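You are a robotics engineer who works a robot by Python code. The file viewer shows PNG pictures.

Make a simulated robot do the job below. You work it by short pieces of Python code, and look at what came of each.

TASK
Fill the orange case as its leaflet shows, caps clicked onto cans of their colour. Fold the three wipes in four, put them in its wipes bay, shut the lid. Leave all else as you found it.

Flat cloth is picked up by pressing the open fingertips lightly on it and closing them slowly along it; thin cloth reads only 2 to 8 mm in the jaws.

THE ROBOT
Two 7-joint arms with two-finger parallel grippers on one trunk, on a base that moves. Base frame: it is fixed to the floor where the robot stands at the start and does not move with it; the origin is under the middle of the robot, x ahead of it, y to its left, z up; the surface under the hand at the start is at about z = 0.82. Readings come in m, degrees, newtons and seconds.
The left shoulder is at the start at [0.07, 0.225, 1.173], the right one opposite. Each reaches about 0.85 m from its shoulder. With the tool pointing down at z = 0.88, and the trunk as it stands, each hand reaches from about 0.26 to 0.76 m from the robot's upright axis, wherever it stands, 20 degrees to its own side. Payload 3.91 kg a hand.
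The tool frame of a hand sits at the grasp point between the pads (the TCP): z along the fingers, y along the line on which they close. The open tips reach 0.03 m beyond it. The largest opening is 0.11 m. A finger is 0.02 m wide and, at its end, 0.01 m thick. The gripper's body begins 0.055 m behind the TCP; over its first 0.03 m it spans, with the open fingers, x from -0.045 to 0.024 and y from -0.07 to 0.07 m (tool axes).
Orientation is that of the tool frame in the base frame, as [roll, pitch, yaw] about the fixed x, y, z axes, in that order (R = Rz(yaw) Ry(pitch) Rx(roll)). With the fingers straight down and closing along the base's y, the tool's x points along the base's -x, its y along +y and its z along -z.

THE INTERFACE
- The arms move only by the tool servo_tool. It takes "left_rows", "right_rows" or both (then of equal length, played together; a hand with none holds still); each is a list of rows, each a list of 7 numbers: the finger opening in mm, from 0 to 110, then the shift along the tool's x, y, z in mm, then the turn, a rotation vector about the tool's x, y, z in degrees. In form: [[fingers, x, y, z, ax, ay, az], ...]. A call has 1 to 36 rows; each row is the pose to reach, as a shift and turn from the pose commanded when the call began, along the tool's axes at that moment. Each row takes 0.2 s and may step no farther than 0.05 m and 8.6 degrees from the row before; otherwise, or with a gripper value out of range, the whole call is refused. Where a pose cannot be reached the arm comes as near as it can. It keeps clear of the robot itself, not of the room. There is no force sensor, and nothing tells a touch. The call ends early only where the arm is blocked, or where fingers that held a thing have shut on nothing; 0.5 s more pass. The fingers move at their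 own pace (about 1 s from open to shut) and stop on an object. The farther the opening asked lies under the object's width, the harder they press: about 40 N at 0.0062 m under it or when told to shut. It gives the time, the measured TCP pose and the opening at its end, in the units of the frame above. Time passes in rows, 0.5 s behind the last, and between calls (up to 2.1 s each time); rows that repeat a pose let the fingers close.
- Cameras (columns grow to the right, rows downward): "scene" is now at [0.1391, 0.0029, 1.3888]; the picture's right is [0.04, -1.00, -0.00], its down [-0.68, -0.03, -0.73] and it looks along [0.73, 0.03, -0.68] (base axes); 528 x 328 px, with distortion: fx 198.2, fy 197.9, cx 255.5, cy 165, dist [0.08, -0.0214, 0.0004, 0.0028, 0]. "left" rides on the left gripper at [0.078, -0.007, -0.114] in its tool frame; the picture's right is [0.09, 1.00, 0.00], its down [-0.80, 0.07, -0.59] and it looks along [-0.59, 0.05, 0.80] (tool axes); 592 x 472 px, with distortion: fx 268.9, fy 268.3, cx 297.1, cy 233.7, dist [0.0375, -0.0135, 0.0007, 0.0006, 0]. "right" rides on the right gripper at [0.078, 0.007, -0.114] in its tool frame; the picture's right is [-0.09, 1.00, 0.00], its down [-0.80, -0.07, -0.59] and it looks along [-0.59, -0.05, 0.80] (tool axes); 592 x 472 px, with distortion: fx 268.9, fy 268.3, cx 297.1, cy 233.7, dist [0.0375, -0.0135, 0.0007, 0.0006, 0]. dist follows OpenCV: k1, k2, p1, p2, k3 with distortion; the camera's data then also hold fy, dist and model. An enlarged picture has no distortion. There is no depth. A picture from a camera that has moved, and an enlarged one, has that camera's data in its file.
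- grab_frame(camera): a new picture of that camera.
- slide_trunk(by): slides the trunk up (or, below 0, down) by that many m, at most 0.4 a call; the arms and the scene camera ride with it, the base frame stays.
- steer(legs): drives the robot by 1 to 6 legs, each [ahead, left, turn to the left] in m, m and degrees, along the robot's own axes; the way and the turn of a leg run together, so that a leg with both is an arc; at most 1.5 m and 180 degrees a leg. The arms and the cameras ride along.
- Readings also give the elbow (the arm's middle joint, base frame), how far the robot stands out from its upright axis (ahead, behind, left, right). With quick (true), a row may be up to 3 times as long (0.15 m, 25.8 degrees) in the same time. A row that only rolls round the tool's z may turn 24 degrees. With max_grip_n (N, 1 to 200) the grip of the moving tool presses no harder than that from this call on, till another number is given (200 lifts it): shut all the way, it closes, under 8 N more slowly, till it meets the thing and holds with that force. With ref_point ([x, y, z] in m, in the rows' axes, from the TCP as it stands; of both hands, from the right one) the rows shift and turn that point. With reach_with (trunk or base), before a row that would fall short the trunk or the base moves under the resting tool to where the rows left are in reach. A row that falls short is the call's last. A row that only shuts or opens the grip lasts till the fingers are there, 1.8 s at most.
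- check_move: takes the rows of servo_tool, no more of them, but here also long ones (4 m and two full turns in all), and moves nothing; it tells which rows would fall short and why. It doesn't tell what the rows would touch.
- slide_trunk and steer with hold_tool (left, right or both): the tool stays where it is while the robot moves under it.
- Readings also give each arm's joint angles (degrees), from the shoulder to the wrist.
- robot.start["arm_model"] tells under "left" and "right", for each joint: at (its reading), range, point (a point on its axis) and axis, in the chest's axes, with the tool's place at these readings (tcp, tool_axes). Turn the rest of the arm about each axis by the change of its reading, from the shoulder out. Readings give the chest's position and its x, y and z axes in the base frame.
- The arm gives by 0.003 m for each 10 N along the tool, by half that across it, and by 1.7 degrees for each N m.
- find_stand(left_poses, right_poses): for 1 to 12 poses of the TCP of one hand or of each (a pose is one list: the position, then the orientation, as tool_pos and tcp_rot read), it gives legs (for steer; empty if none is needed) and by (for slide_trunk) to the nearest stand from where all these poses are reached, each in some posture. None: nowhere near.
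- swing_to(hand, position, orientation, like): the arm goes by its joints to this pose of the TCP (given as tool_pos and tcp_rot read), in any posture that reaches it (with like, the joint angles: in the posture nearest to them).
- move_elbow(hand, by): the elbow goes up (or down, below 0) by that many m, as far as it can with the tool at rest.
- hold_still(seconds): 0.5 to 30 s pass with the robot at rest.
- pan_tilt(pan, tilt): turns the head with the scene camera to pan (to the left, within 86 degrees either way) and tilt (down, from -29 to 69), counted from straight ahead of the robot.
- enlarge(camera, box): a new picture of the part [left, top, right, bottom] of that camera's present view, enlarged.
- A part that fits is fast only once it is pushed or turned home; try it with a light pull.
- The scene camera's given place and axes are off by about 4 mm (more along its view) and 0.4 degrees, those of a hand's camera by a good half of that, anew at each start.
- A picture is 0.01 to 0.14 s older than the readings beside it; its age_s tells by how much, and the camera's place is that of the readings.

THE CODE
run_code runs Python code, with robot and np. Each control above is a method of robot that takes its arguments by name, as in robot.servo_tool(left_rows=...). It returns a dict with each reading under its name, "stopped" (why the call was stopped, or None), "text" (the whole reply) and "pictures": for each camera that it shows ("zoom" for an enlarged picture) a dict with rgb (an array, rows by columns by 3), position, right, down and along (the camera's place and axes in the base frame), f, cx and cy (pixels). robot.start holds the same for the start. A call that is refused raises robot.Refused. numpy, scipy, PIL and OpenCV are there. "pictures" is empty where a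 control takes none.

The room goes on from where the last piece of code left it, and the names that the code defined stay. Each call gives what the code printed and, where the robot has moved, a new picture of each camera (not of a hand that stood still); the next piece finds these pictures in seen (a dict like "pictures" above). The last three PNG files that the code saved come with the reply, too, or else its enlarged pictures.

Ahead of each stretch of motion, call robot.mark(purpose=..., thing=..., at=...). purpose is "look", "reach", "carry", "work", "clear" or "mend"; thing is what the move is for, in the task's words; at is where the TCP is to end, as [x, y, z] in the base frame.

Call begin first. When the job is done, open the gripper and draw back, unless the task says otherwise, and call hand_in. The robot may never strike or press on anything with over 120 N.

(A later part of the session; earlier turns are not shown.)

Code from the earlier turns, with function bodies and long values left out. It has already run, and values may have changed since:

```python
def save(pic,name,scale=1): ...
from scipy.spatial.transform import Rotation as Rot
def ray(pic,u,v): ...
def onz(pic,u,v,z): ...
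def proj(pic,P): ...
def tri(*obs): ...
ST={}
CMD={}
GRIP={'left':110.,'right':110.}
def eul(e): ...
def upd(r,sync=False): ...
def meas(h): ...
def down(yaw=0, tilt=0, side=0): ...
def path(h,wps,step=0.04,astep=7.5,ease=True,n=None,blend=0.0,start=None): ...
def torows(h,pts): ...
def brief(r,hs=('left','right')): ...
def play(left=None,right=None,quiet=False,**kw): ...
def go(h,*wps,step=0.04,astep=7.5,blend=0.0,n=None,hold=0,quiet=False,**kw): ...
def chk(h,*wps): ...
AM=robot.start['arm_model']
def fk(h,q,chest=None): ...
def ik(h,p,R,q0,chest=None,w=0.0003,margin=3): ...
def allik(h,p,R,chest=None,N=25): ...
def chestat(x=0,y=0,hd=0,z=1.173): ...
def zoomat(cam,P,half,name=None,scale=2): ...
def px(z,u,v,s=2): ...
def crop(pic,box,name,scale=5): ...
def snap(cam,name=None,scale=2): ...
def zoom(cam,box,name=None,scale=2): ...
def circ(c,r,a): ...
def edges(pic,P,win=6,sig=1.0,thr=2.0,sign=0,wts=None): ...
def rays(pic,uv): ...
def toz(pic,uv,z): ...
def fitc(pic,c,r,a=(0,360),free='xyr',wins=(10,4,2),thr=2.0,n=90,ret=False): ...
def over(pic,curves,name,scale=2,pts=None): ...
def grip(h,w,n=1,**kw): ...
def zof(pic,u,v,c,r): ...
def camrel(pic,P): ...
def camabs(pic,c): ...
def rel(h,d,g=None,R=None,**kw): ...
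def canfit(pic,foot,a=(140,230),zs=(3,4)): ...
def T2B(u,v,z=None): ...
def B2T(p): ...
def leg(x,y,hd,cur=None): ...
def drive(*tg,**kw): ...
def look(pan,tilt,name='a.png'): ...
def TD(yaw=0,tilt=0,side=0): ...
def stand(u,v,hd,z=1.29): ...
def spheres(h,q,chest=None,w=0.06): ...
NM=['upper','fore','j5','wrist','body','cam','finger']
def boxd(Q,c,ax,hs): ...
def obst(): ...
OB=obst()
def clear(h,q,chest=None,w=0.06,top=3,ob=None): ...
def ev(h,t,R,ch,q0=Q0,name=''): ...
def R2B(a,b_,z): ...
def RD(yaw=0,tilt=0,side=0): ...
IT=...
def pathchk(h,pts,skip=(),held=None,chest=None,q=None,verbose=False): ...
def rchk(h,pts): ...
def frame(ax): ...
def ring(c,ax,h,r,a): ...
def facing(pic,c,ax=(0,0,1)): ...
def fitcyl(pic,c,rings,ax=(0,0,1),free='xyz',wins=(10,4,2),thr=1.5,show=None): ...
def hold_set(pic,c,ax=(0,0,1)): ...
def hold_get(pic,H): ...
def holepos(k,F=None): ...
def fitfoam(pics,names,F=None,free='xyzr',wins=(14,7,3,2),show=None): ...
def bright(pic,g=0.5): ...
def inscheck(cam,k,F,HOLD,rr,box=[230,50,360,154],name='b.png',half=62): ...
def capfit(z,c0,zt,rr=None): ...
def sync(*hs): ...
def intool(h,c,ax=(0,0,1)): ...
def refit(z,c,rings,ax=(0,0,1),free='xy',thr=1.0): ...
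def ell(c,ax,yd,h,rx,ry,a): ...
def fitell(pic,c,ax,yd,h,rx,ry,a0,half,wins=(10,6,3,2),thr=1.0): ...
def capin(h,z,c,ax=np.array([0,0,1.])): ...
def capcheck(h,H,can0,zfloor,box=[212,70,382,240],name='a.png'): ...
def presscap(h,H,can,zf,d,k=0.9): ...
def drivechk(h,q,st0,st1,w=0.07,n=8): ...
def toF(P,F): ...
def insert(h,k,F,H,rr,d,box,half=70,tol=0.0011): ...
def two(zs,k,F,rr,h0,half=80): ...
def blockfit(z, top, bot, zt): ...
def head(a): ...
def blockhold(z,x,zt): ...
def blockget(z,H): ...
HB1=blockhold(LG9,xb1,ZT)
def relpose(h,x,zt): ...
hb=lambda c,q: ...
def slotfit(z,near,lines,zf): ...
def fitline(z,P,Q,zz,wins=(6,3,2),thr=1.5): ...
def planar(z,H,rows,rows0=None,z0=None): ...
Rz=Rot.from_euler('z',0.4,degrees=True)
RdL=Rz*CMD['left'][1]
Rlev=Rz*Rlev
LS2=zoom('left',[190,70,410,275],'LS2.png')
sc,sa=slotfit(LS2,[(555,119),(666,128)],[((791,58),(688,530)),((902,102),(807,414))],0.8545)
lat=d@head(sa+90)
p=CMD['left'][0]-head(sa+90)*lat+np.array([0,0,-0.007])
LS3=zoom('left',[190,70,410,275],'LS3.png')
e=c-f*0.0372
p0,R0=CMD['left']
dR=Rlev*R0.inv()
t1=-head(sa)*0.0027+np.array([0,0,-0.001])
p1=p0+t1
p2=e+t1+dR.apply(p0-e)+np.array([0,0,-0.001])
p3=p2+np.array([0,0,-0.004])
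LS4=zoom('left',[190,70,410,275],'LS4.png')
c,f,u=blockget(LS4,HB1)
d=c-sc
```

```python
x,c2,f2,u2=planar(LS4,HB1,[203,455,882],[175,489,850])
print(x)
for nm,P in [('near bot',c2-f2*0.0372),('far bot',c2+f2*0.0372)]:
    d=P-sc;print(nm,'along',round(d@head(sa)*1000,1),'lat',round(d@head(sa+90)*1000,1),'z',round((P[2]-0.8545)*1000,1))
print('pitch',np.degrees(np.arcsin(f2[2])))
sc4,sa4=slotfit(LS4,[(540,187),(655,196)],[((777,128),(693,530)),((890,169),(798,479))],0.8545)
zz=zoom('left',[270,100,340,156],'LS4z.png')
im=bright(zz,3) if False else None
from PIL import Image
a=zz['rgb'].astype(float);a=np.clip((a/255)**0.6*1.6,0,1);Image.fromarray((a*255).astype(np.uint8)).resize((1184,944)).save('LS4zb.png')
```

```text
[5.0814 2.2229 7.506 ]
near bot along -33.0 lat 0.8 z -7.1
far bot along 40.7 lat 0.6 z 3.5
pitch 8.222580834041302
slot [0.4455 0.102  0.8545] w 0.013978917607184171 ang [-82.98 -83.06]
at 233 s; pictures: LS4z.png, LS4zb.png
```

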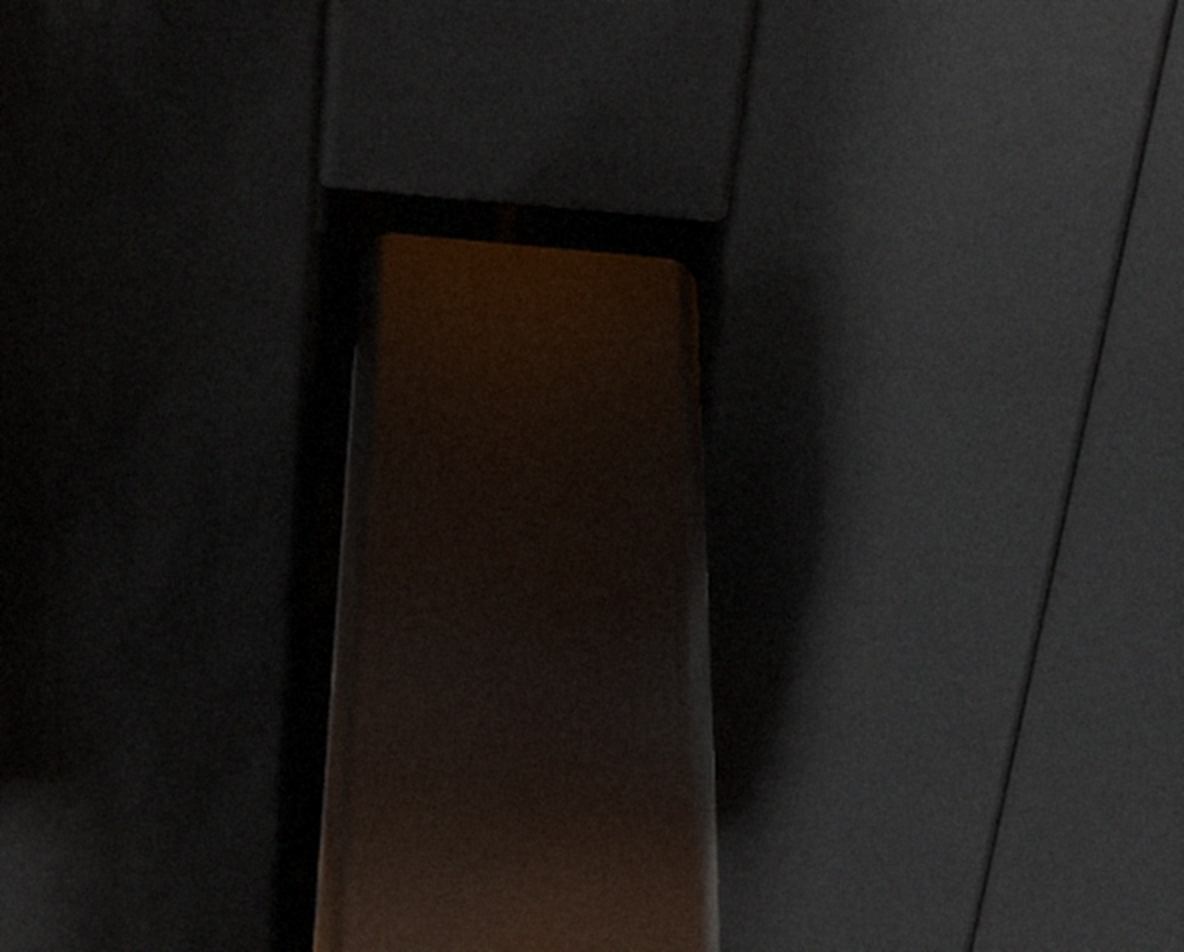

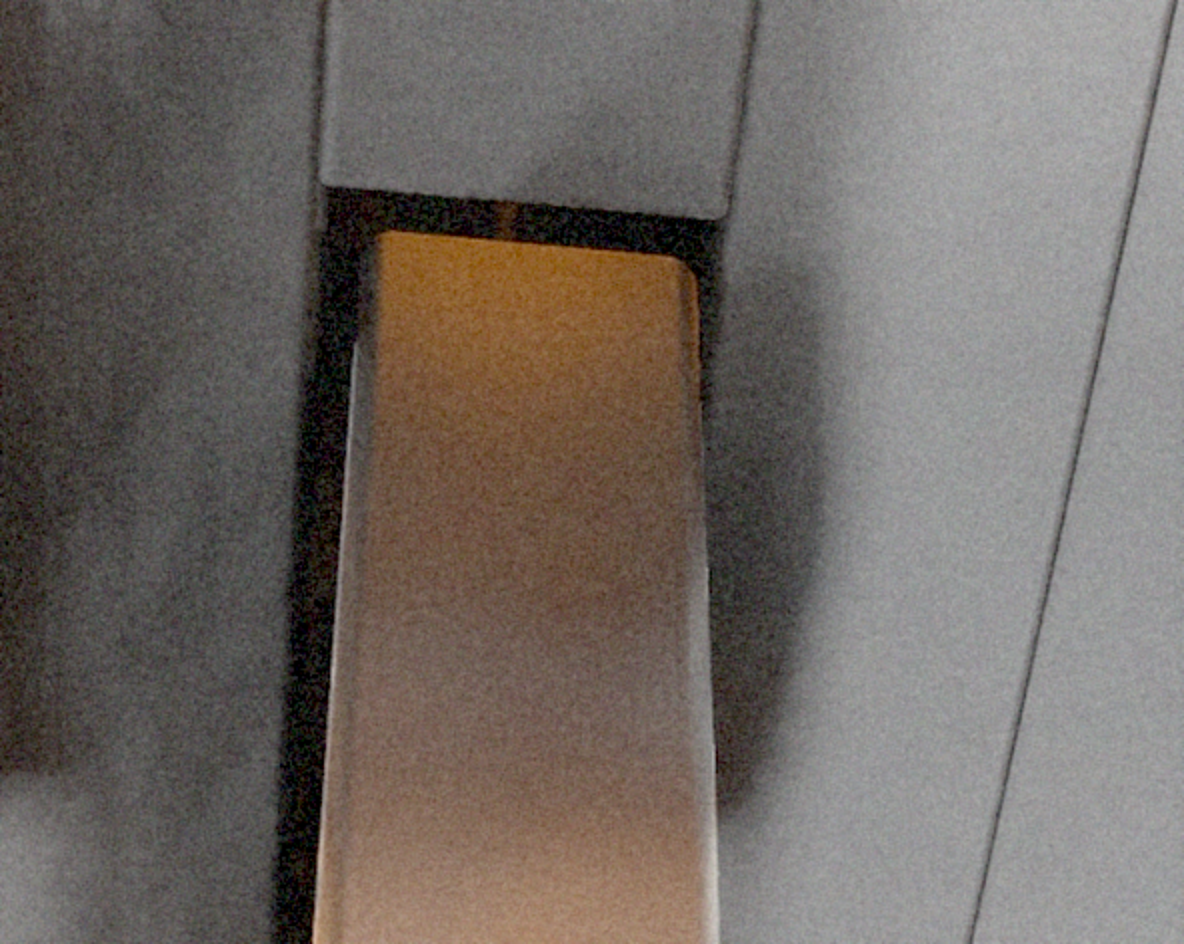

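```python
def al(P): d=np.array(P)-sc4; return np.round([d@head(sa4)*1000,d@head(sa4+90)*1000,(P[2]-0.8545)*1000],1)
print('cam',al(LS4['position']))
# top corners using known width 12 mm
for nm,a,b in [('top near',(539,454),(651,457)),('top far',(510,879),(587,883)),('right block top near',(508,880),(567,883))]:
    for zz_ in ([0.895,0.900,0.905,0.910] if 'right' not in nm else [0.8805]):
        A=onz(*px(LS4,*a),zz_);B=onz(*px(LS4,*b),zz_);print(nm,zz_,al(A),al(B),round(np.linalg.norm(A-B)*1000,1))
for zz_ in [0.842,0.845,0.848,0.851]:
    A=onz(*px(zz,362,232),zz_);B=onz(*px(zz,700,260),zz_);print('bot',zz_,al(A),al(B))
print('slot edge',al(onz(*px(zz,322,186),0.8545)),al(onz(*px(zz,728,220),0.8545)))
print('left edge',al(onz(*px(zz,273,940),0.8545)))
z5=zoom('left',[262,150,332,206],None);a=z5['rgb'].astype(float);a=np.clip((a/255)**0.6*1.6,0,1);Image.fromarray((a*255).astype(np.uint8)).resize((1184,944)).save('LS4c.png')
z6=zoom('left',[262,225,332,281],None);a=z6['rgb'].astype(float);a=np.clip((a/255)**0.6*1.2,0,1);Image.fromarray((a*255).astype(np.uint8)).resize((1184,944)).save('LS4d.png')
```

```text
cam [-128.4   -4.3  140.9]
top near 0.895 [-33.5  -4.9  40.5] [-34.3   7.   40.5] 11.9
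top near 0.9 [-38.2  -4.9  45.5] [-39.    6.4  45.5] 11.4
top near 0.905 [-43.   -4.9  50.5] [-43.7   5.9  50.5] 10.8
top near 0.91 [-47.7  -4.8  55.5] [-48.3   5.3  55.5] 10.2
top far 0.895 [64.3 -5.7 40.5] [64.1  7.6 40.5] 13.3
top far 0.9 [54.7 -5.6 45.5] [54.5  7.  45.5] 12.6
top far 0.905 [45.1 -5.5 50.5] [44.9  6.4 50.5] 11.9
top far 0.91 [35.5 -5.5 55.5] [35.3  5.8 55.5] 11.3
right block top near 0.8805 [92.6 -6.2 26. ] [92.4  5.4 26. ] 11.6
bot 0.842 [-28.7  -5.5 -12.5] [-28.7   7.  -12.5]
bot 0.845 [-30.7  -5.4  -9.5] [-30.7   6.8  -9.5]
bot 0.848 [-32.6  -5.4  -6.5] [-32.6   6.5  -6.5]
bot 0.851 [-34.6  -5.4  -3.5] [-34.6   6.3  -3.5]
slot edge [-38.4  -6.8   0. ] [-38.4   6.8   0. ]
left edge [-6.4 -7.2  0. ]
at 233 s; pictures: LS4c.png, LS4d.png
```

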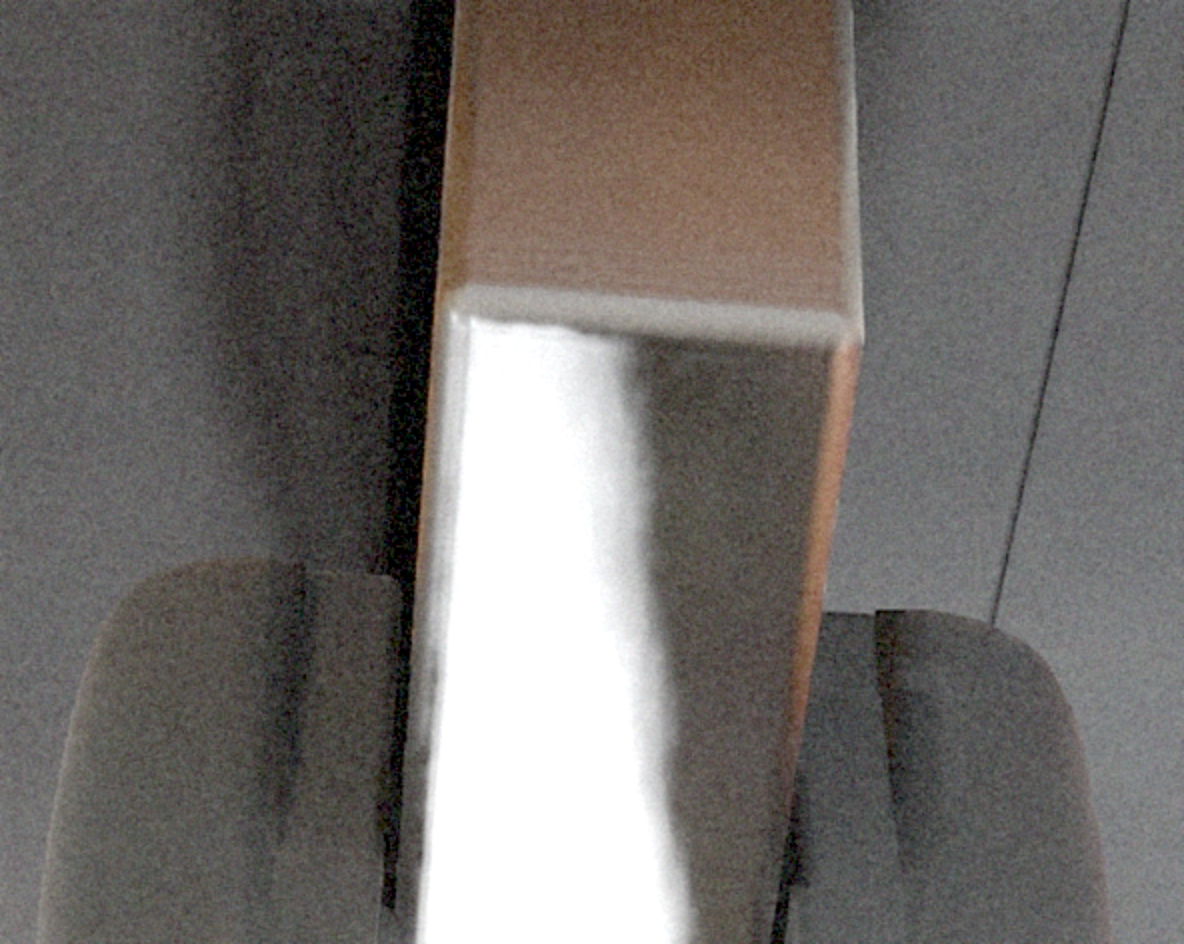

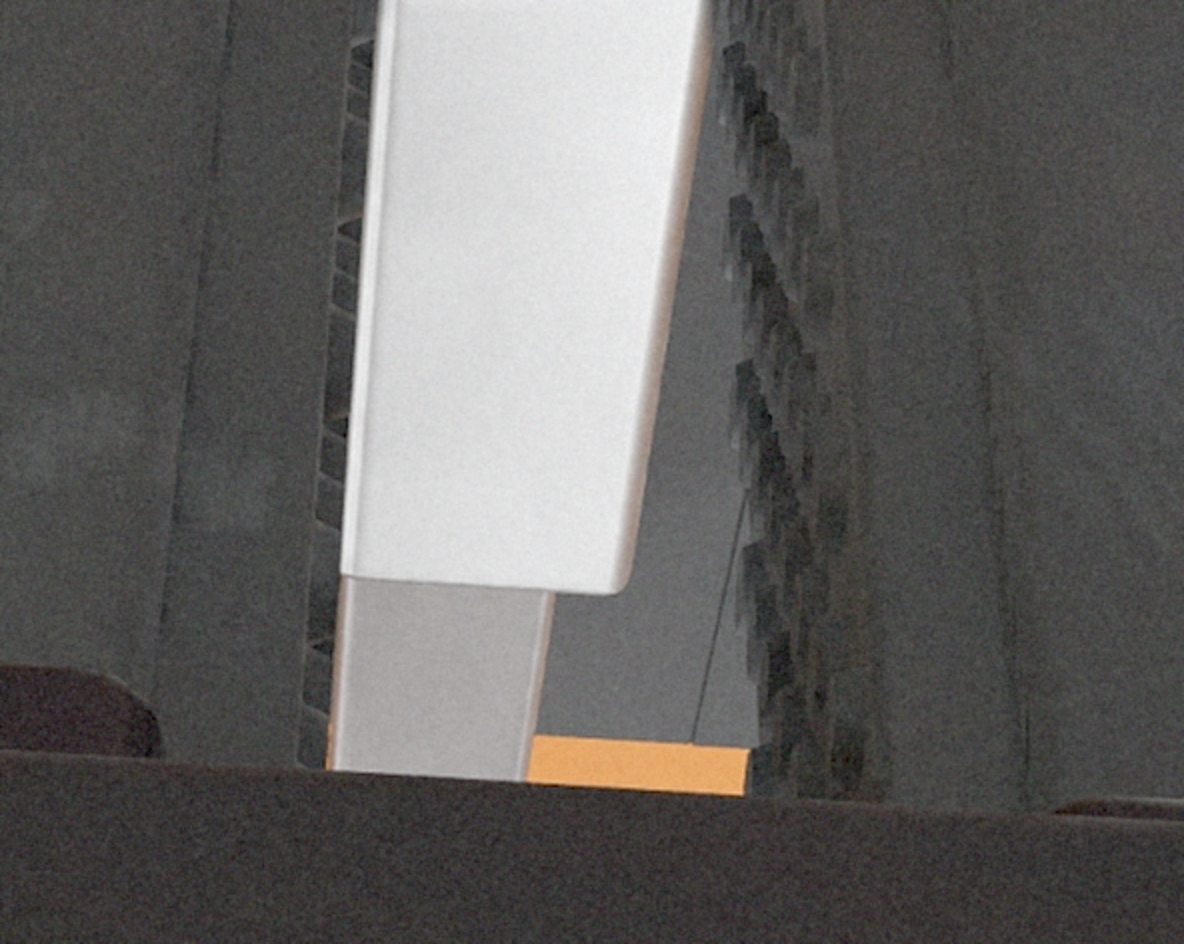

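```python
robot.mark(purpose='mend',thing='second test block caught on the end of its slot',at=[0.442,0.124,0.892])
def S2W(a,l,z): return sc4+head(sa4)*a/1000+head(sa4+90)*l/1000+np.array([0,0,z/1000])
nb=S2W(-30.9,0.65,-9.5);fb=S2W(43.2,0.45,0.6)
c=(nb+fb)/2;f=(fb-nb)/np.linalg.norm(fb-nb);u=np.cross(f,head(sa4+90));u/=np.linalg.norm(u);print(f,u)
def camrel(pic,P): M=np.array([pic['right'],pic['down'],pic['along']]);return M@(P-pic['position'])
HB2=[camrel(LS4,c),camrel(LS4,c+f*0.1),camrel(LS4,c+u*0.1)]
pm,Rm=meas('left')
p1=np.array([CMD['left'][0][0],CMD['left'][0][1],pm[2]+0.0025])
p1=p1+head(sa4)*((pm-p1)@head(sa4))
p2=p1-head(sa4)*0.006
play(left=[(p1,Rlev,GRIP['left']),((p1+p2)/2,Rlev,GRIP['left']),(p2,Rlev,GRIP['left'])])
print(meas('left')[0]-CMD['left'][0])
LS5=zoom('left',[190,70,410,275],'LS5.png')
c,f,u=blockget(LS5,HB2);print(al(c-f*0.0374),al(c+f*0.0374))
zz5=zoom('left',[270,100,340,156],None);a=zz5['rgb'].astype(float);a=np.clip((a/255)**0.6*1.6,0,1);Image.fromarray((a*255).astype(np.uint8)).resize((1184,944)).save('LS5z.png')
```

```text
[ 0.1178 -0.9838  0.1351] [-0.0164  0.1341  0.9908]
t=233.9 stopped=None
  left: [0.4429, 0.1226, 0.9186] [180.0, 19.7, 96.3] w=0.0115 cmd=[0.4418 0.1228 0.9184] q=[83.9, 70.5, -122.1, 124.3, -46.6, -5.9, 33.4]
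[ 0.0011 -0.0002  0.0002]
[-37.7   0.1  -6.5] [36.6  0.   2.6]
at 234 s; pictures: scene, left, LS5.png, LS5z.png
```

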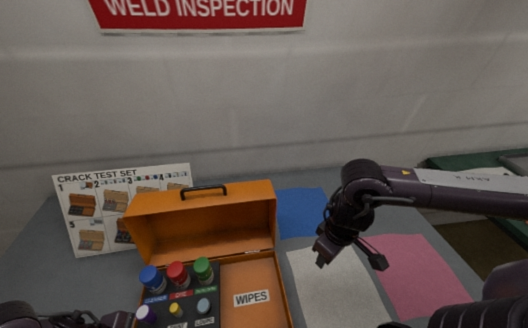

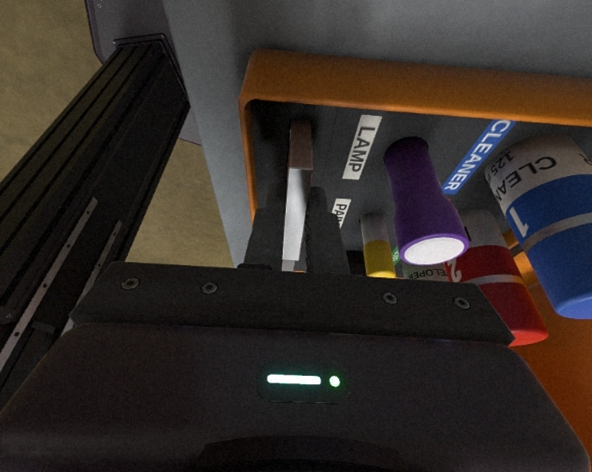

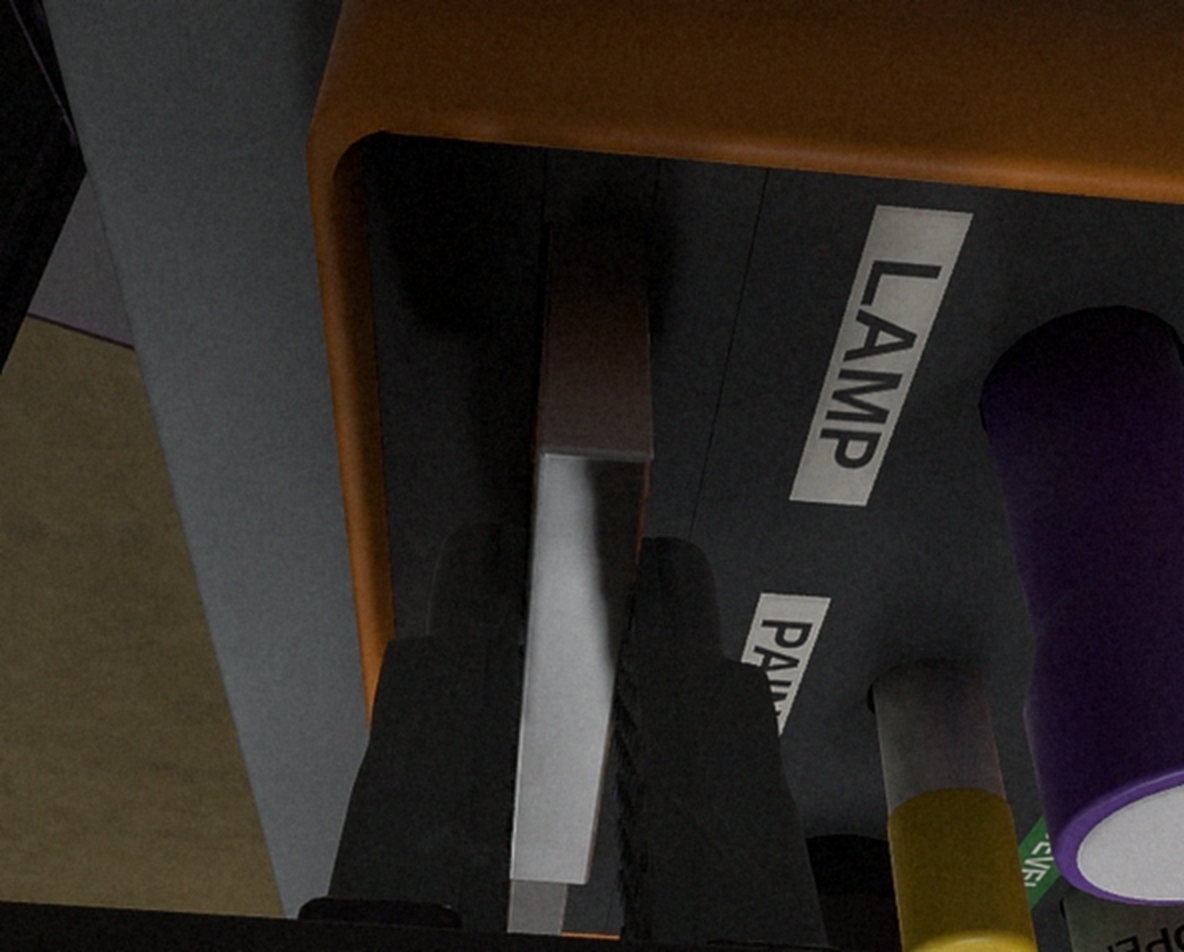

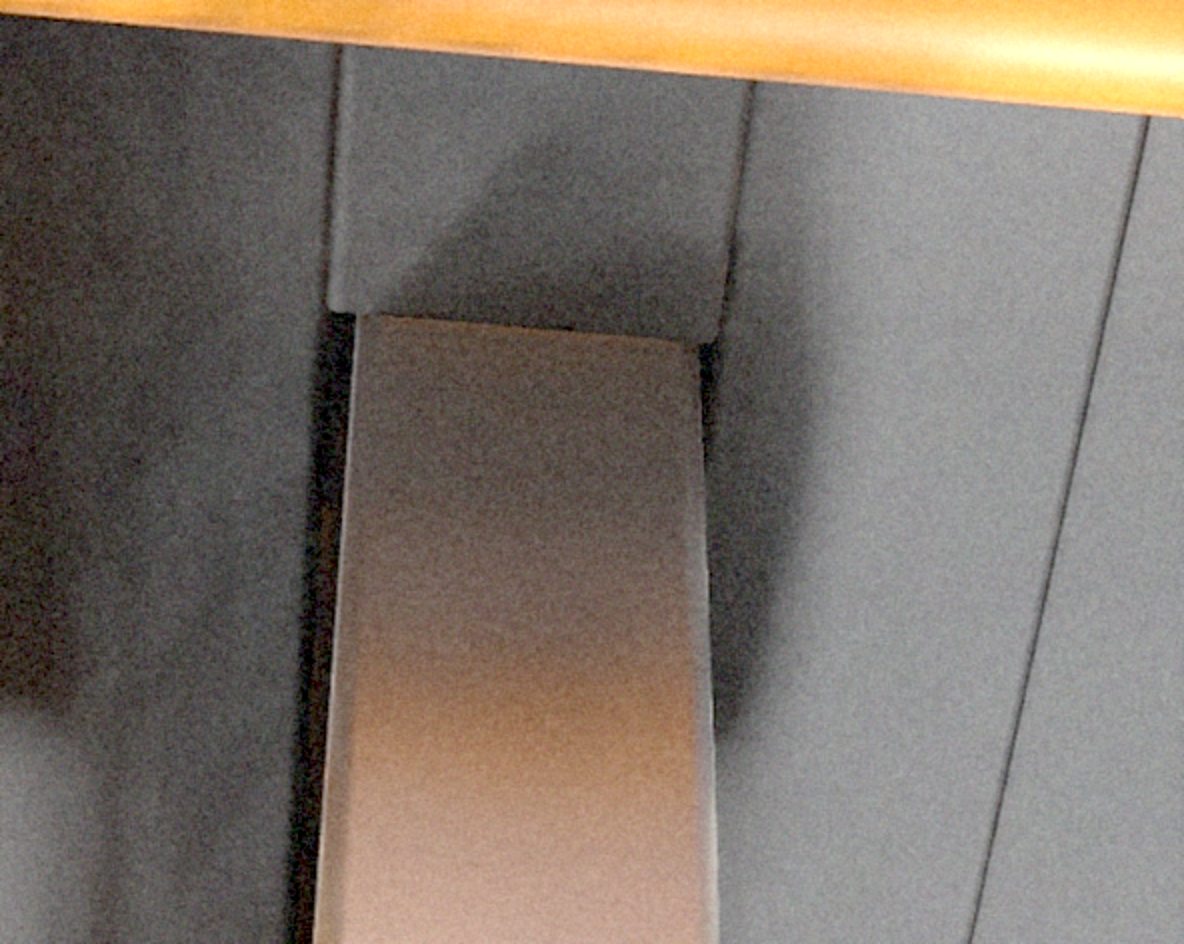

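```python
pitch=np.degrees(np.arcsin(f[2]));print(pitch)
ax=head(sa4+90)
piv=S2W(-38.4,0,0)
p0,R0=CMD['left']
pts=[]
for k,dz in [(0.35,0),(0.7,0),(1.0,-0.001),(1.0,-0.005)]:
    dR=Rot.from_rotvec(ax*np.radians(pitch*k))
    pts.append((piv+dR.apply(p0-piv)+np.array([0,0,dz])+head(sa4)*0.0003*k,dR*R0,GRIP['left']))
print(dR.apply(f))
play(left=pts)
print(meas('left')[0]-CMD['left'][0])
LS6=zoom('left',[190,70,410,275],'LS6.png')
c,f,u=blockget(LS6,HB2);print(al(c-f*0.0374),al(c+f*0.0374))
```

```text
6.990716341092502
[ 0.1204 -0.9927  0.    ]
t=235.0 stopped=None
  left: [0.4433, 0.1145, 0.9109] [179.9, 12.6, 96.3] w=0.0115 cmd=[0.4427 0.1149 0.9108] q=[83.1, 64.2, -121.9, 125.4, -49.9, -14.4, 40.6]
[ 0.0006 -0.0004  0.0001]
[-38.1  -0.1 -11.7] [ 36.7  -0.2 -11.8]
at 235 s; pictures: scene, left, LS6.png
```

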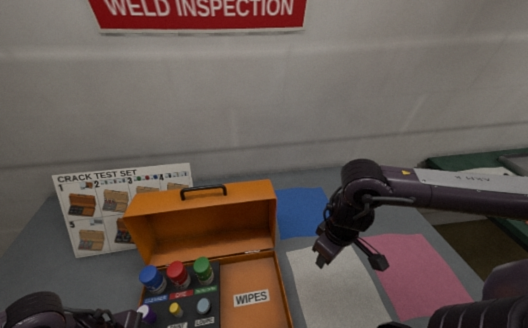

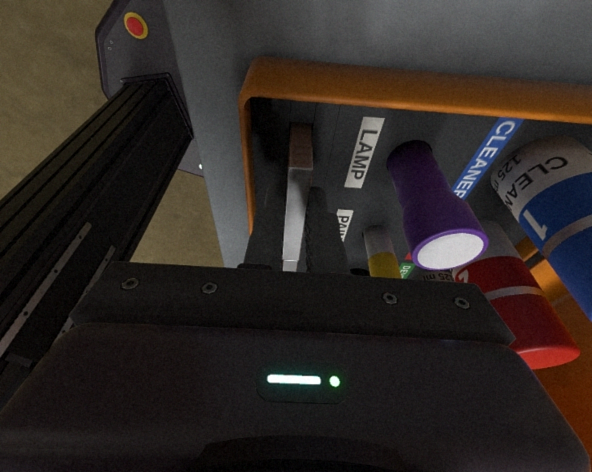

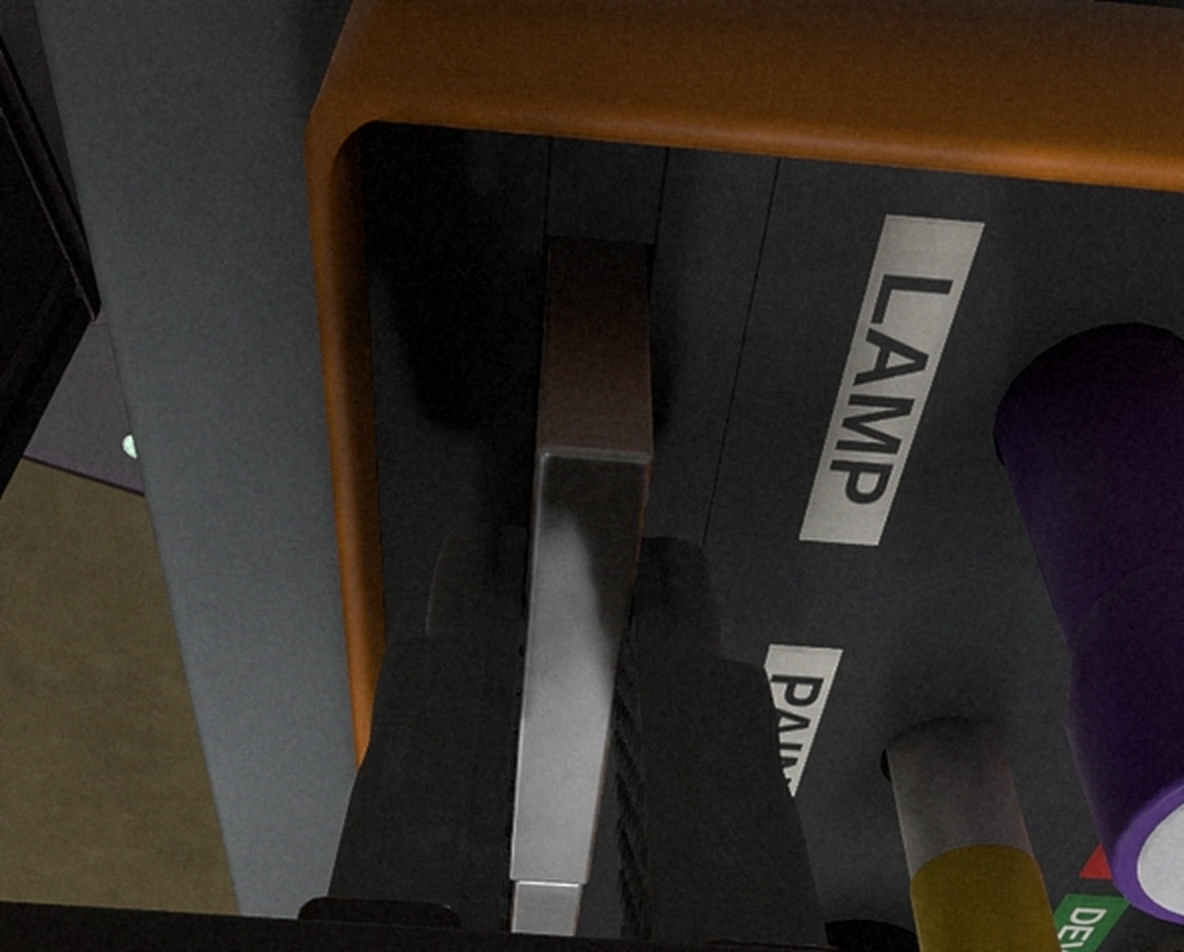

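```python
robot.mark(purpose='carry',thing='second test block down into its slot',at=[0.443,0.1145,0.8925])
rel('left',head(sa4)*0.0003+np.array([0,0,-0.0188]),n=3)
print(meas('left')[0]-CMD['left'][0])
LS7=zoom('left',[190,70,410,275],'LS7.png')
c,f,u=blockget(LS7,HB2);print(al(c-f*0.0374),al(c+f*0.0374))
```

```text
t=236.1 stopped=None
  left: [0.4435, 0.1142, 0.8914] [179.9, 12.7, 96.3] w=0.0115 cmd=[0.4428 0.1146 0.892 ] q=[80.2, 62.6, -122.4, 122.6, -46.9, -15.2, 38.7]
[ 0.0007 -0.0004 -0.0006]
[-37.7  -0.1 -31.2] [ 37.1  -0.3 -31.3]
at 236 s; pictures: scene, left, LS7.png
```

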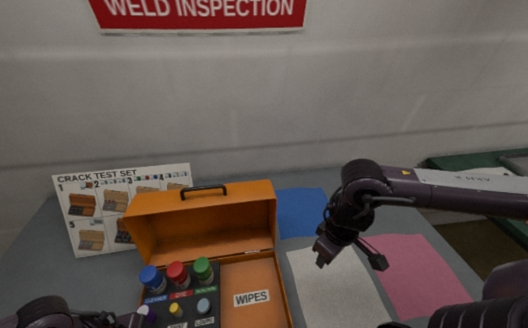

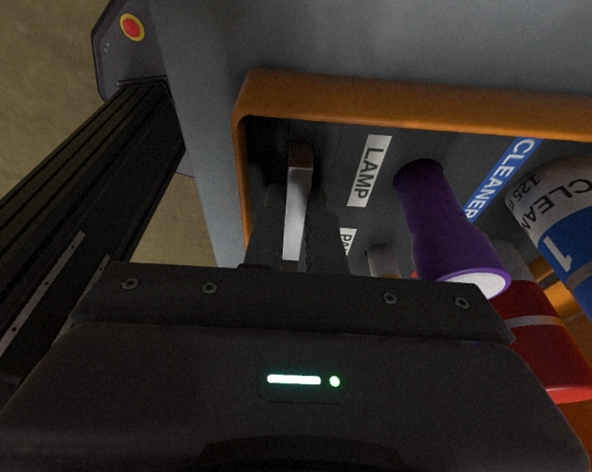

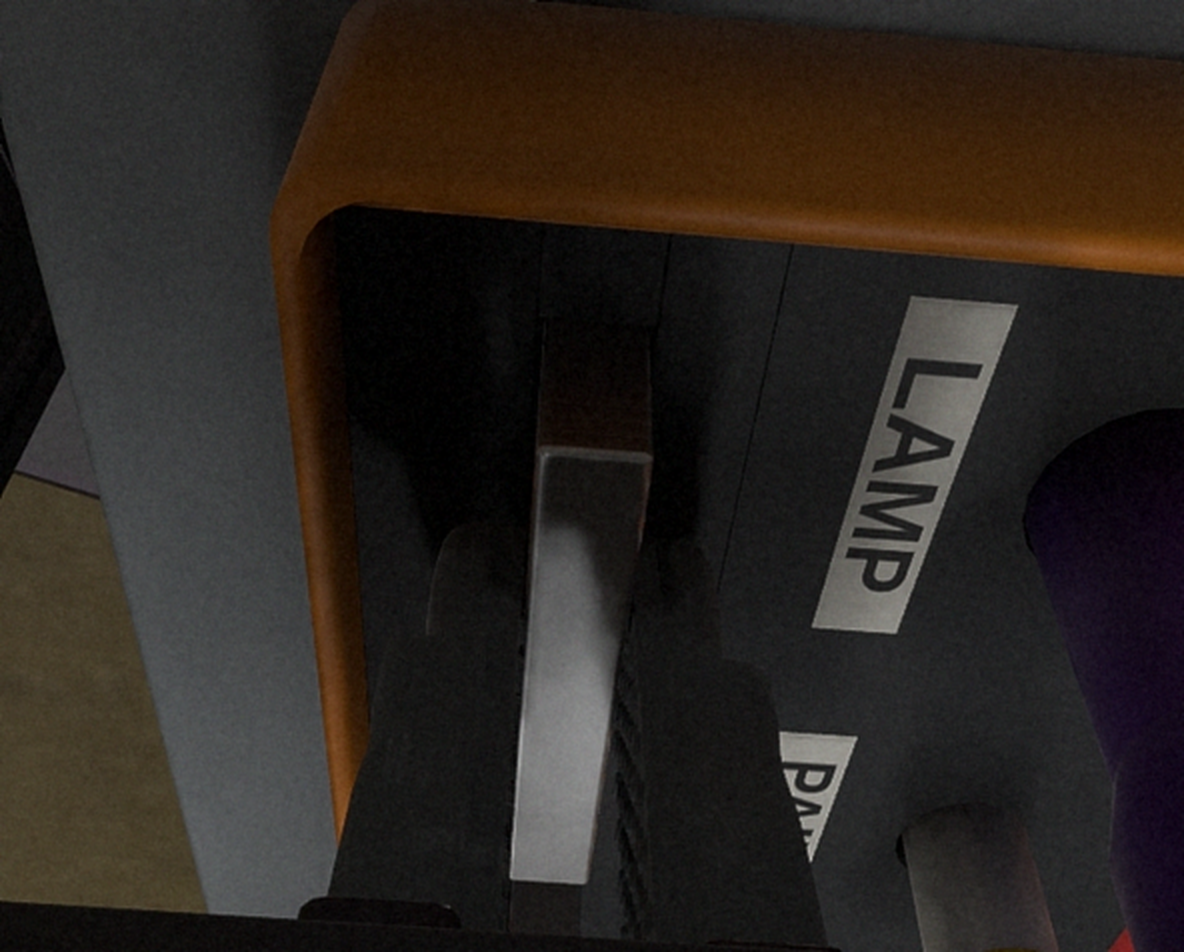

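```python
robot.mark(purpose='clear',thing='second test block',at=[0.43,0.11,1.0])
grip('left',24)
p0,R0=CMD['left']
go('left',(p0+np.array([0,0,0.03]),None,26),(p0+np.array([-0.012,-0.002,0.11]),None,40),blend=0.4)
z=zoom('left',[190,100,450,330],'LS8.png')
print(OB);print(IT)
```

```text
t=236.6 stopped=None
  left: [0.4435, 0.1141, 0.8921] [-180.0, 12.7, 96.3] w=0.0244 cmd=[0.4428 0.1146 0.892 ] q=[80.3, 62.6, -122.4, 122.6, -47.0, -15.1, 38.8]
t=237.9 stopped=None
  left: [0.4309, 0.1121, 1.0016] [179.8, 12.7, 96.3] w=0.0405 cmd=[0.4308 0.1126 1.002 ] q=[94.8, 72.5, -115.7, 138.6, -64.3, -6.9, 50.1]
{'lidtop': (array([ 0.7394, -0.098 ,  1.0832]), [array([ 0.9863,  0.    , -0.165 ]), [0, 1, 0], array([0.165 , 0.    , 0.9863])], array([0.047, 0.209, 0.002])), 'lidback': (array([ 0.7657, -0.098 ,  0.9622]), [array([ 0.9863,  0.    , -0.165 ]), [0, 1, 0], array([0.165 , 0.    , 0.9863])], array([0.002, 0.209, 0.115])), 'lidL': (array([0.7204, 0.109 , 0.9698]), [array([ 0.9863,  0.    , -0.165 ]), [0, 1, 0], array([0.165 , 0.    , 0.9863])], array([0.047, 0.002, 0.115])), 'lidR': (array([ 0.7204, -0.305 ,  0.9698]), [array([ 0.9863,  0.    , -0.165 ]), [0, 1, 0], array([0.165 , 0.    , 0.9863])], array([0.047, 0.002, 0.115])), 'handle': (array([ 0.735, -0.098,  1.105]), [array([ 0.9863,  0.    , -0.165 ]), [0, 1, 0], array([0.165 , 0.    , 0.9863])], array([0.007, 0.063, 0.024])), 'leaf': (array([0.826, 0.172, 0.952]), [[np.float64(0.8678351754151697), 0, np.float64(-0.4968521996651735)], [0, 1, 0], array([0.4969, 0.    , 0.8678])], array([0.003, 0.21 , 0.151])), 'wall': (array([1.57, 0.  , 1.  ]), array([[1., 0., 0.],
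       [0., 1., 0.],
       [0., 0., 1.]]), array([0.5, 3. , 2. ])), 'leafback': (array([0.915, 0.172, 0.93 ]), [[0.982, 0, 0.187], [0, 1, 0], [-0.187, 0, 0.982]], array([0.004, 0.135, 0.11 ]))}
{'bluecan': (0.606, 0.07, 0.023, 0.952), 'greencan': (0.608, -0.073, 0.023, 0.952), 'redcan': (0.606, -0.002, 0.023, 0.952), 'loupe': (0.526, -0.074, 0.02, 0.886), 'paint': (0.526, -0.002, 0.011, 0.913), 'lamp': (0.526, 0.07, 0.016, 0.931), 'blockR': (0.4555, -0.054, 0.02, 0.881)}
at 238 s; pictures: scene, left, LS8.png
```

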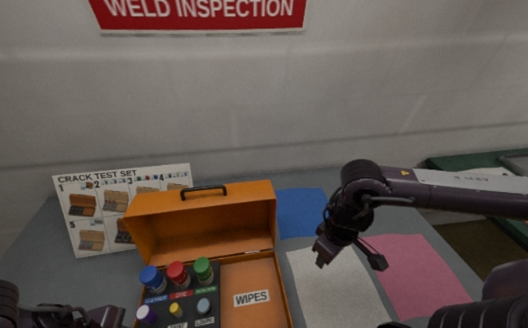

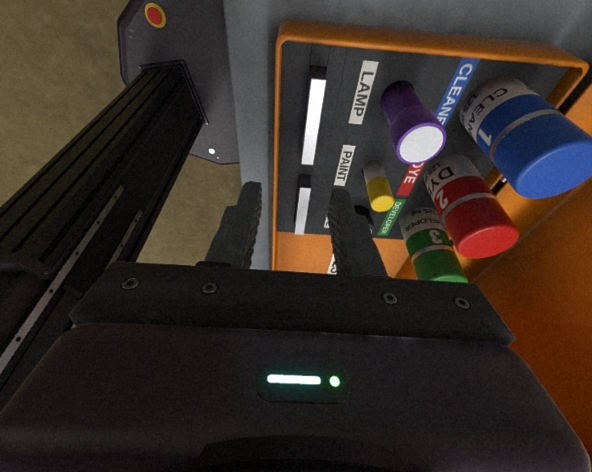

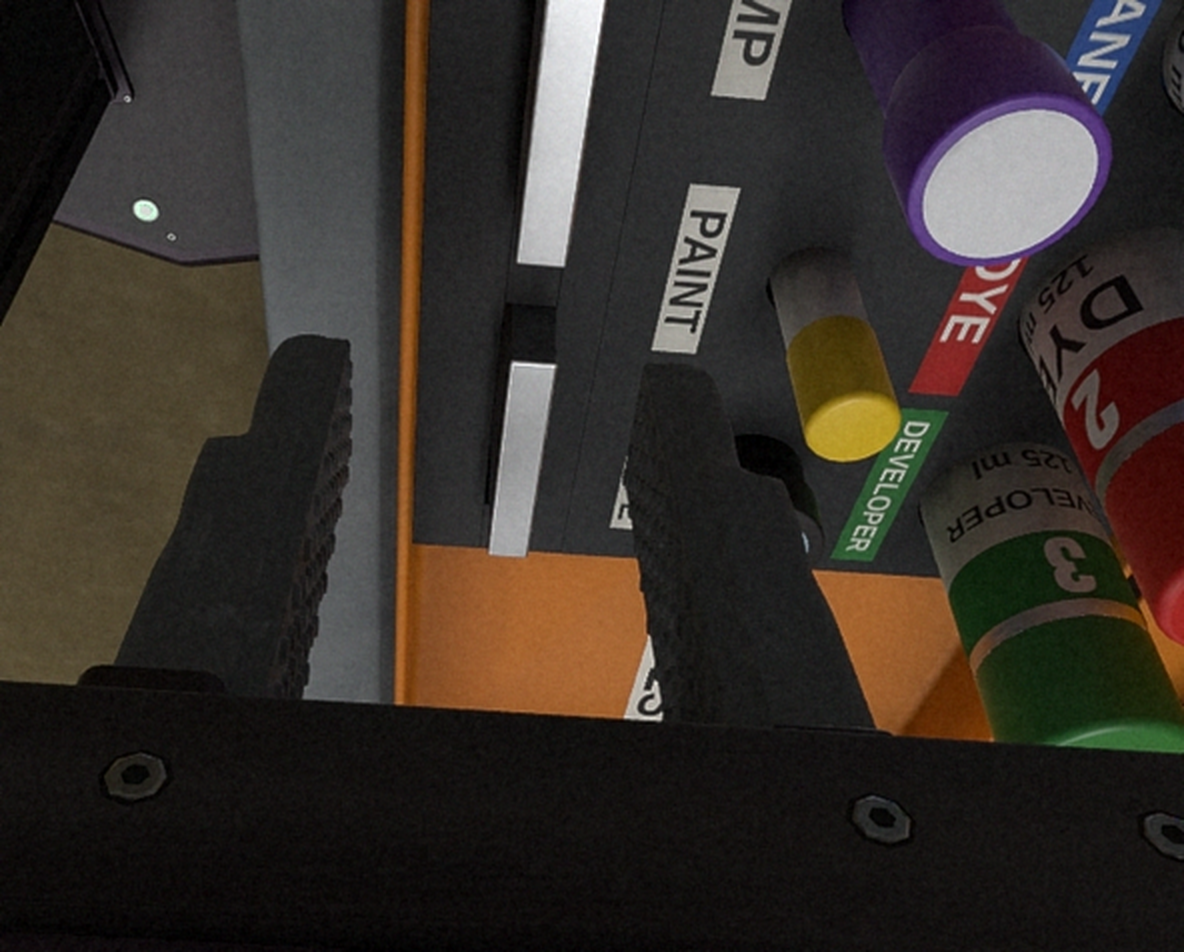

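```python
pr=snap('right','r.png')
zs=zoom('scene',[250,170,490,320],'s.png')
print(NM)
for h in('left','right'):
    print(h,np.array(AM[h]['range']).tolist(),ST[h+'_joint angles'])
P,R,J=fk('right',ST['right_joint angles']);print(np.round(R.inv().apply(J-P),3))
print({k:v for k,v in ST.items() if k not in('text','pictures')})
```

```text
['upper', 'fore', 'j5', 'wrist', 'body', 'cam', 'finger']
left [[-66.0, 170.0], [-23.0, 147.0], [-147.0, 147.0], [2.0, 144.0], [-84.0, 84.0], [-115.0, 115.0], [-172.0, 172.0]] [94.8, 72.5, -115.7, 138.6, -64.3, -6.9, 50.1]
right [[-66.0, 170.0], [-23.0, 147.0], [-147.0, 147.0], [2.0, 144.0], [-84.0, 84.0], [-115.0, 115.0], [-172.0, 172.0]] [99.2, 82.6, -112.9, 137.1, -79.6, -9.4, 124.6]
[[ 0.167  0.204 -0.317]
 [ 0.189  0.138 -0.317]
 [ 0.207  0.05  -0.319]
 [ 0.23  -0.16  -0.318]
 [-0.007 -0.01  -0.264]
 [ 0.     0.    -0.19 ]
 [ 0.     0.    -0.135]]
{'stopped': None, 'time': 237.9, 'left_tool_pos': [0.4309, 0.1121, 1.0016], 'left_tcp_rot': [179.8, 12.7, 96.3], 'left_width': 0.0405, 'left_joint angles': [94.8, 72.5, -115.7, 138.6, -64.3, -6.9, 50.1], 'left_elbow': [0.235, 0.372, 1.337], 'right_tool_pos': [0.5968, -0.3517, 1.0196], 'right_tcp_rot': [-180.0, 0.0, -143.0], 'right_width': 0.0453, 'right_joint angles': [99.2, 82.6, -112.9, 137.1, -79.6, -9.4, 124.6], 'right_elbow': [0.506, -0.619, 1.339], 'trunk travel left (down, up)': [-0.831, 0.109], 'robot x, y, heading': [0.2234, -0.1641, 17.7], 'stands out': [0.36, 0.26, 0.58, 0.59], 'chest position': [0.2263, -0.1632, 1.337], 'chest axes': [[0.9505, 0.3108, -0.0026], [-0.3108, 0.9505, 0.0003], [0.0026, 0.0005, 1.0]], 'head pan, tilt': [-20.0, 41.9], 'arm_model': {'left': {'at': [134.55, 30.74, -126.63, 99.78, -73.01, 34.65, 152.18], 'range': [[-66.0, 170.0], [-23.0, 147.0], [-147.0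, 147.0], [2.0, 144.0], [-84.0, 84.0], [-115.0, 115.0], [-172.0, 172.0]], 'point': [[0.0655, 0.1554, 0.0004], [0.0655, 0.2254, 0.0004], [0.1205, 0.2714, 0.0548], [0.2629, 0.3649, 0.1792], [0.4475, 0.1542, 0.1236], [0.4856, 0.1741, 0.0621], [0.486, 0.1741, 0.0071]], 'axis': [[0.0, -1.0, 0.0003], [-0.7042, 0.0002, 0.71], [-0.6103, -0.5113, -0.6051], [0.3486, 0.5126, -0.7847], [-0.7223, -0.3866, -0.5735], [-0.4693, 0.883, -0.0042], [-0.0072, 0.0009, 1.0]], 'slides': [False, False, False, False, False, False, False], 'tcp': [0.487, 0.174, -0.1278], 'tool_axes': [[-1.0, -0.0029, -0.0072], [-0.0029, 1.0, -0.0009], [0.0072, -0.0009, -1.0]]}, 'right': {'at': [148.1, 46.67, -127.82, 124.23, -76.36, 34.96, 158.86], 'range': [[-66.0, 170.0], [-23.0, 147.0], [-147.0, 147.0], [2.0, 144.0], [-84.0, 84.0], [-115.0, 115.0], [-172.0, 172.0]], 'point': [[0.0655, -0.1546, 0.0005], [0.0655, -0.2246, 0.0005], [0.098, -0.2901, 0.0531], [0.1901, -0.432, 0.1791], [0.3417, -0.1936, 0.1363], [0.382, -0.2091, 0.075], [0.3823, -0.2091, 0.02]], 'axis': [[0.0, -1.0, 0.0003], [0.851, -0.0002, -0.5252], [0.3604, -0.7273, 0.5841], [-0.4379, 0.421, 0.7943], [0.7613, -0.2963, 0.5767], [0.3614, 0.9324, 0.002], [0.005, 0.0002, -1.0]], 'slides': [False, False, False, False, False, False, False], 'tcp': [0.383, -0.2091, -0.115], 'tool_axes': [[-1.0, 0.0008, -0.005], [0.0008, 1.0, 0.0002], [0.005, 0.0002, -1.0]]}}, "left joints allow a turn about the tool's z of": [220.0, -120.0], "right joints allow a turn about the tool's z of": [40.0, -290.0]}
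at 238 s; pictures: r.png, s.png
```

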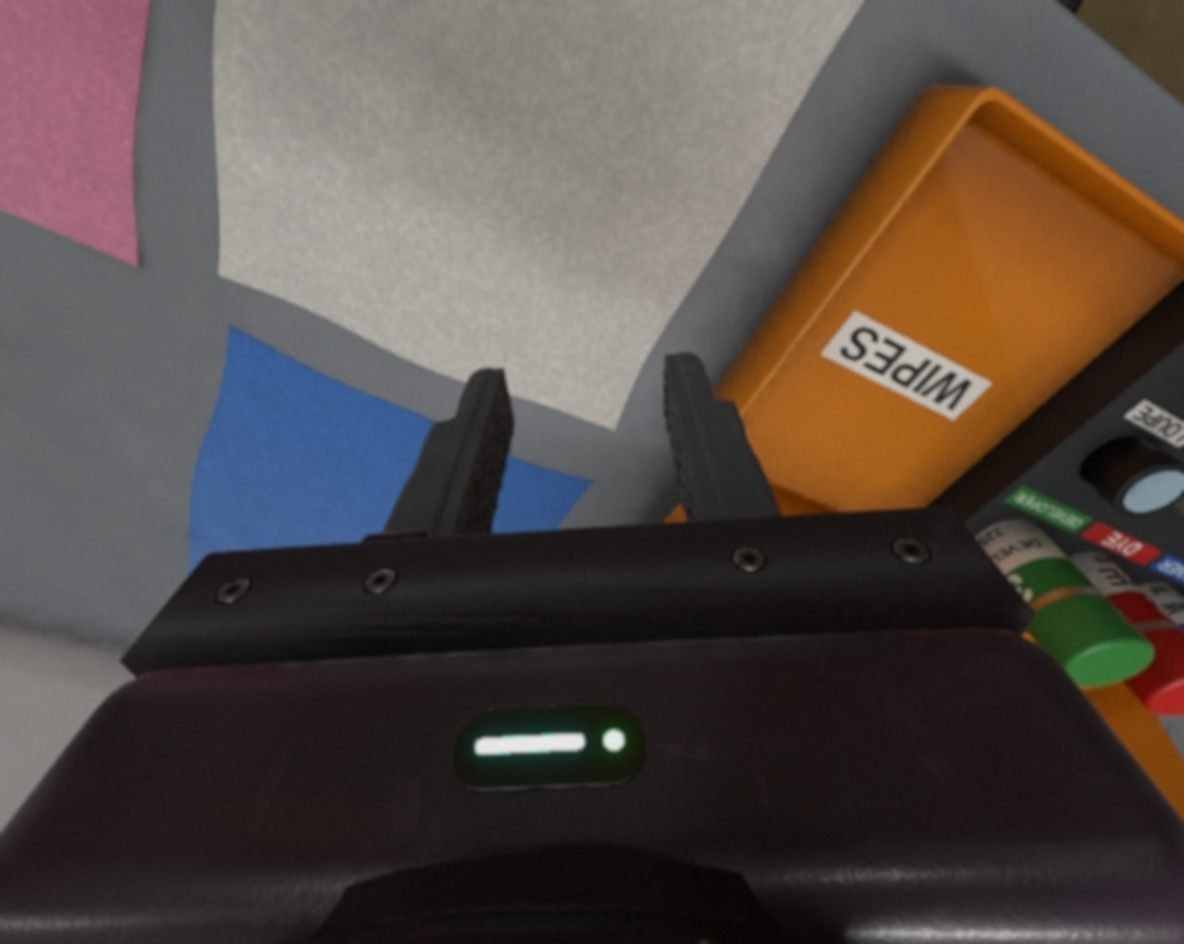

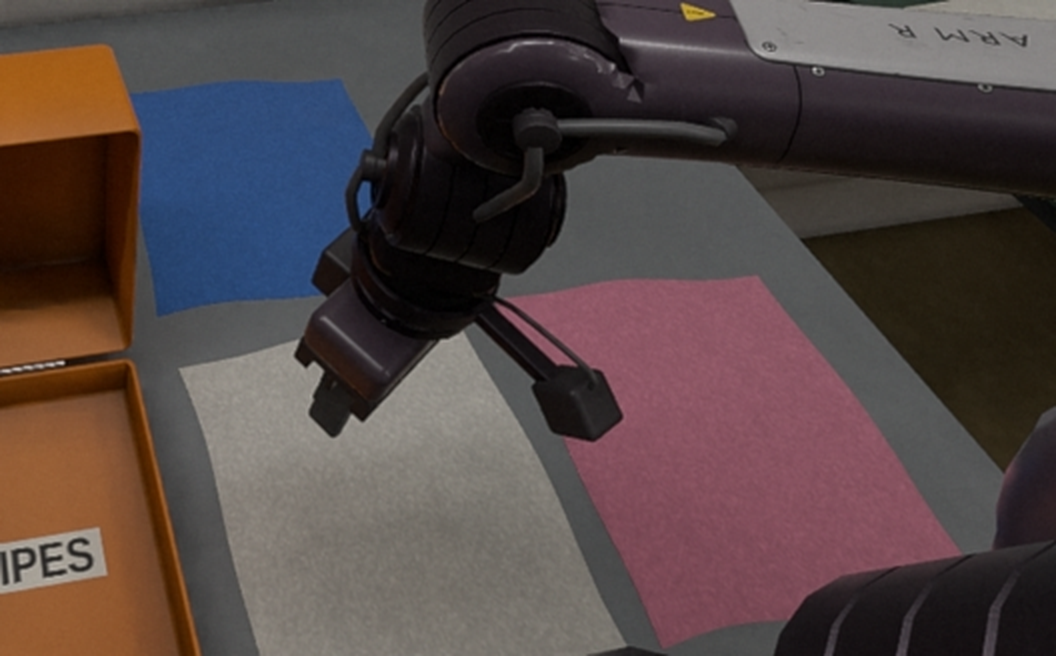

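```python
z1=zoom('right',[50,90,170,186],'c1.png')
z2=zoom('right',[240,140,360,236],'c2.png')
for nm,p in [('white FR',(219,274)),('white FL',(615,430)),('blue NR',(231,325)),('blue NL',(593,481)),('pink FL',(139,266))]:
    print(nm,B2T(onz(*px(pr,*p),0.823)))
```

```text
white FR [ 0.6557 -0.603   0.823 ]
white FL [ 0.6536 -0.3555  0.823 ]
blue NR [ 0.6849 -0.5953  0.823 ]
blue NL [ 0.7002 -0.3503  0.823 ]
pink FL [ 0.6699 -0.6427  0.823 ]
at 238 s; pictures: c1.png, c2.png
```

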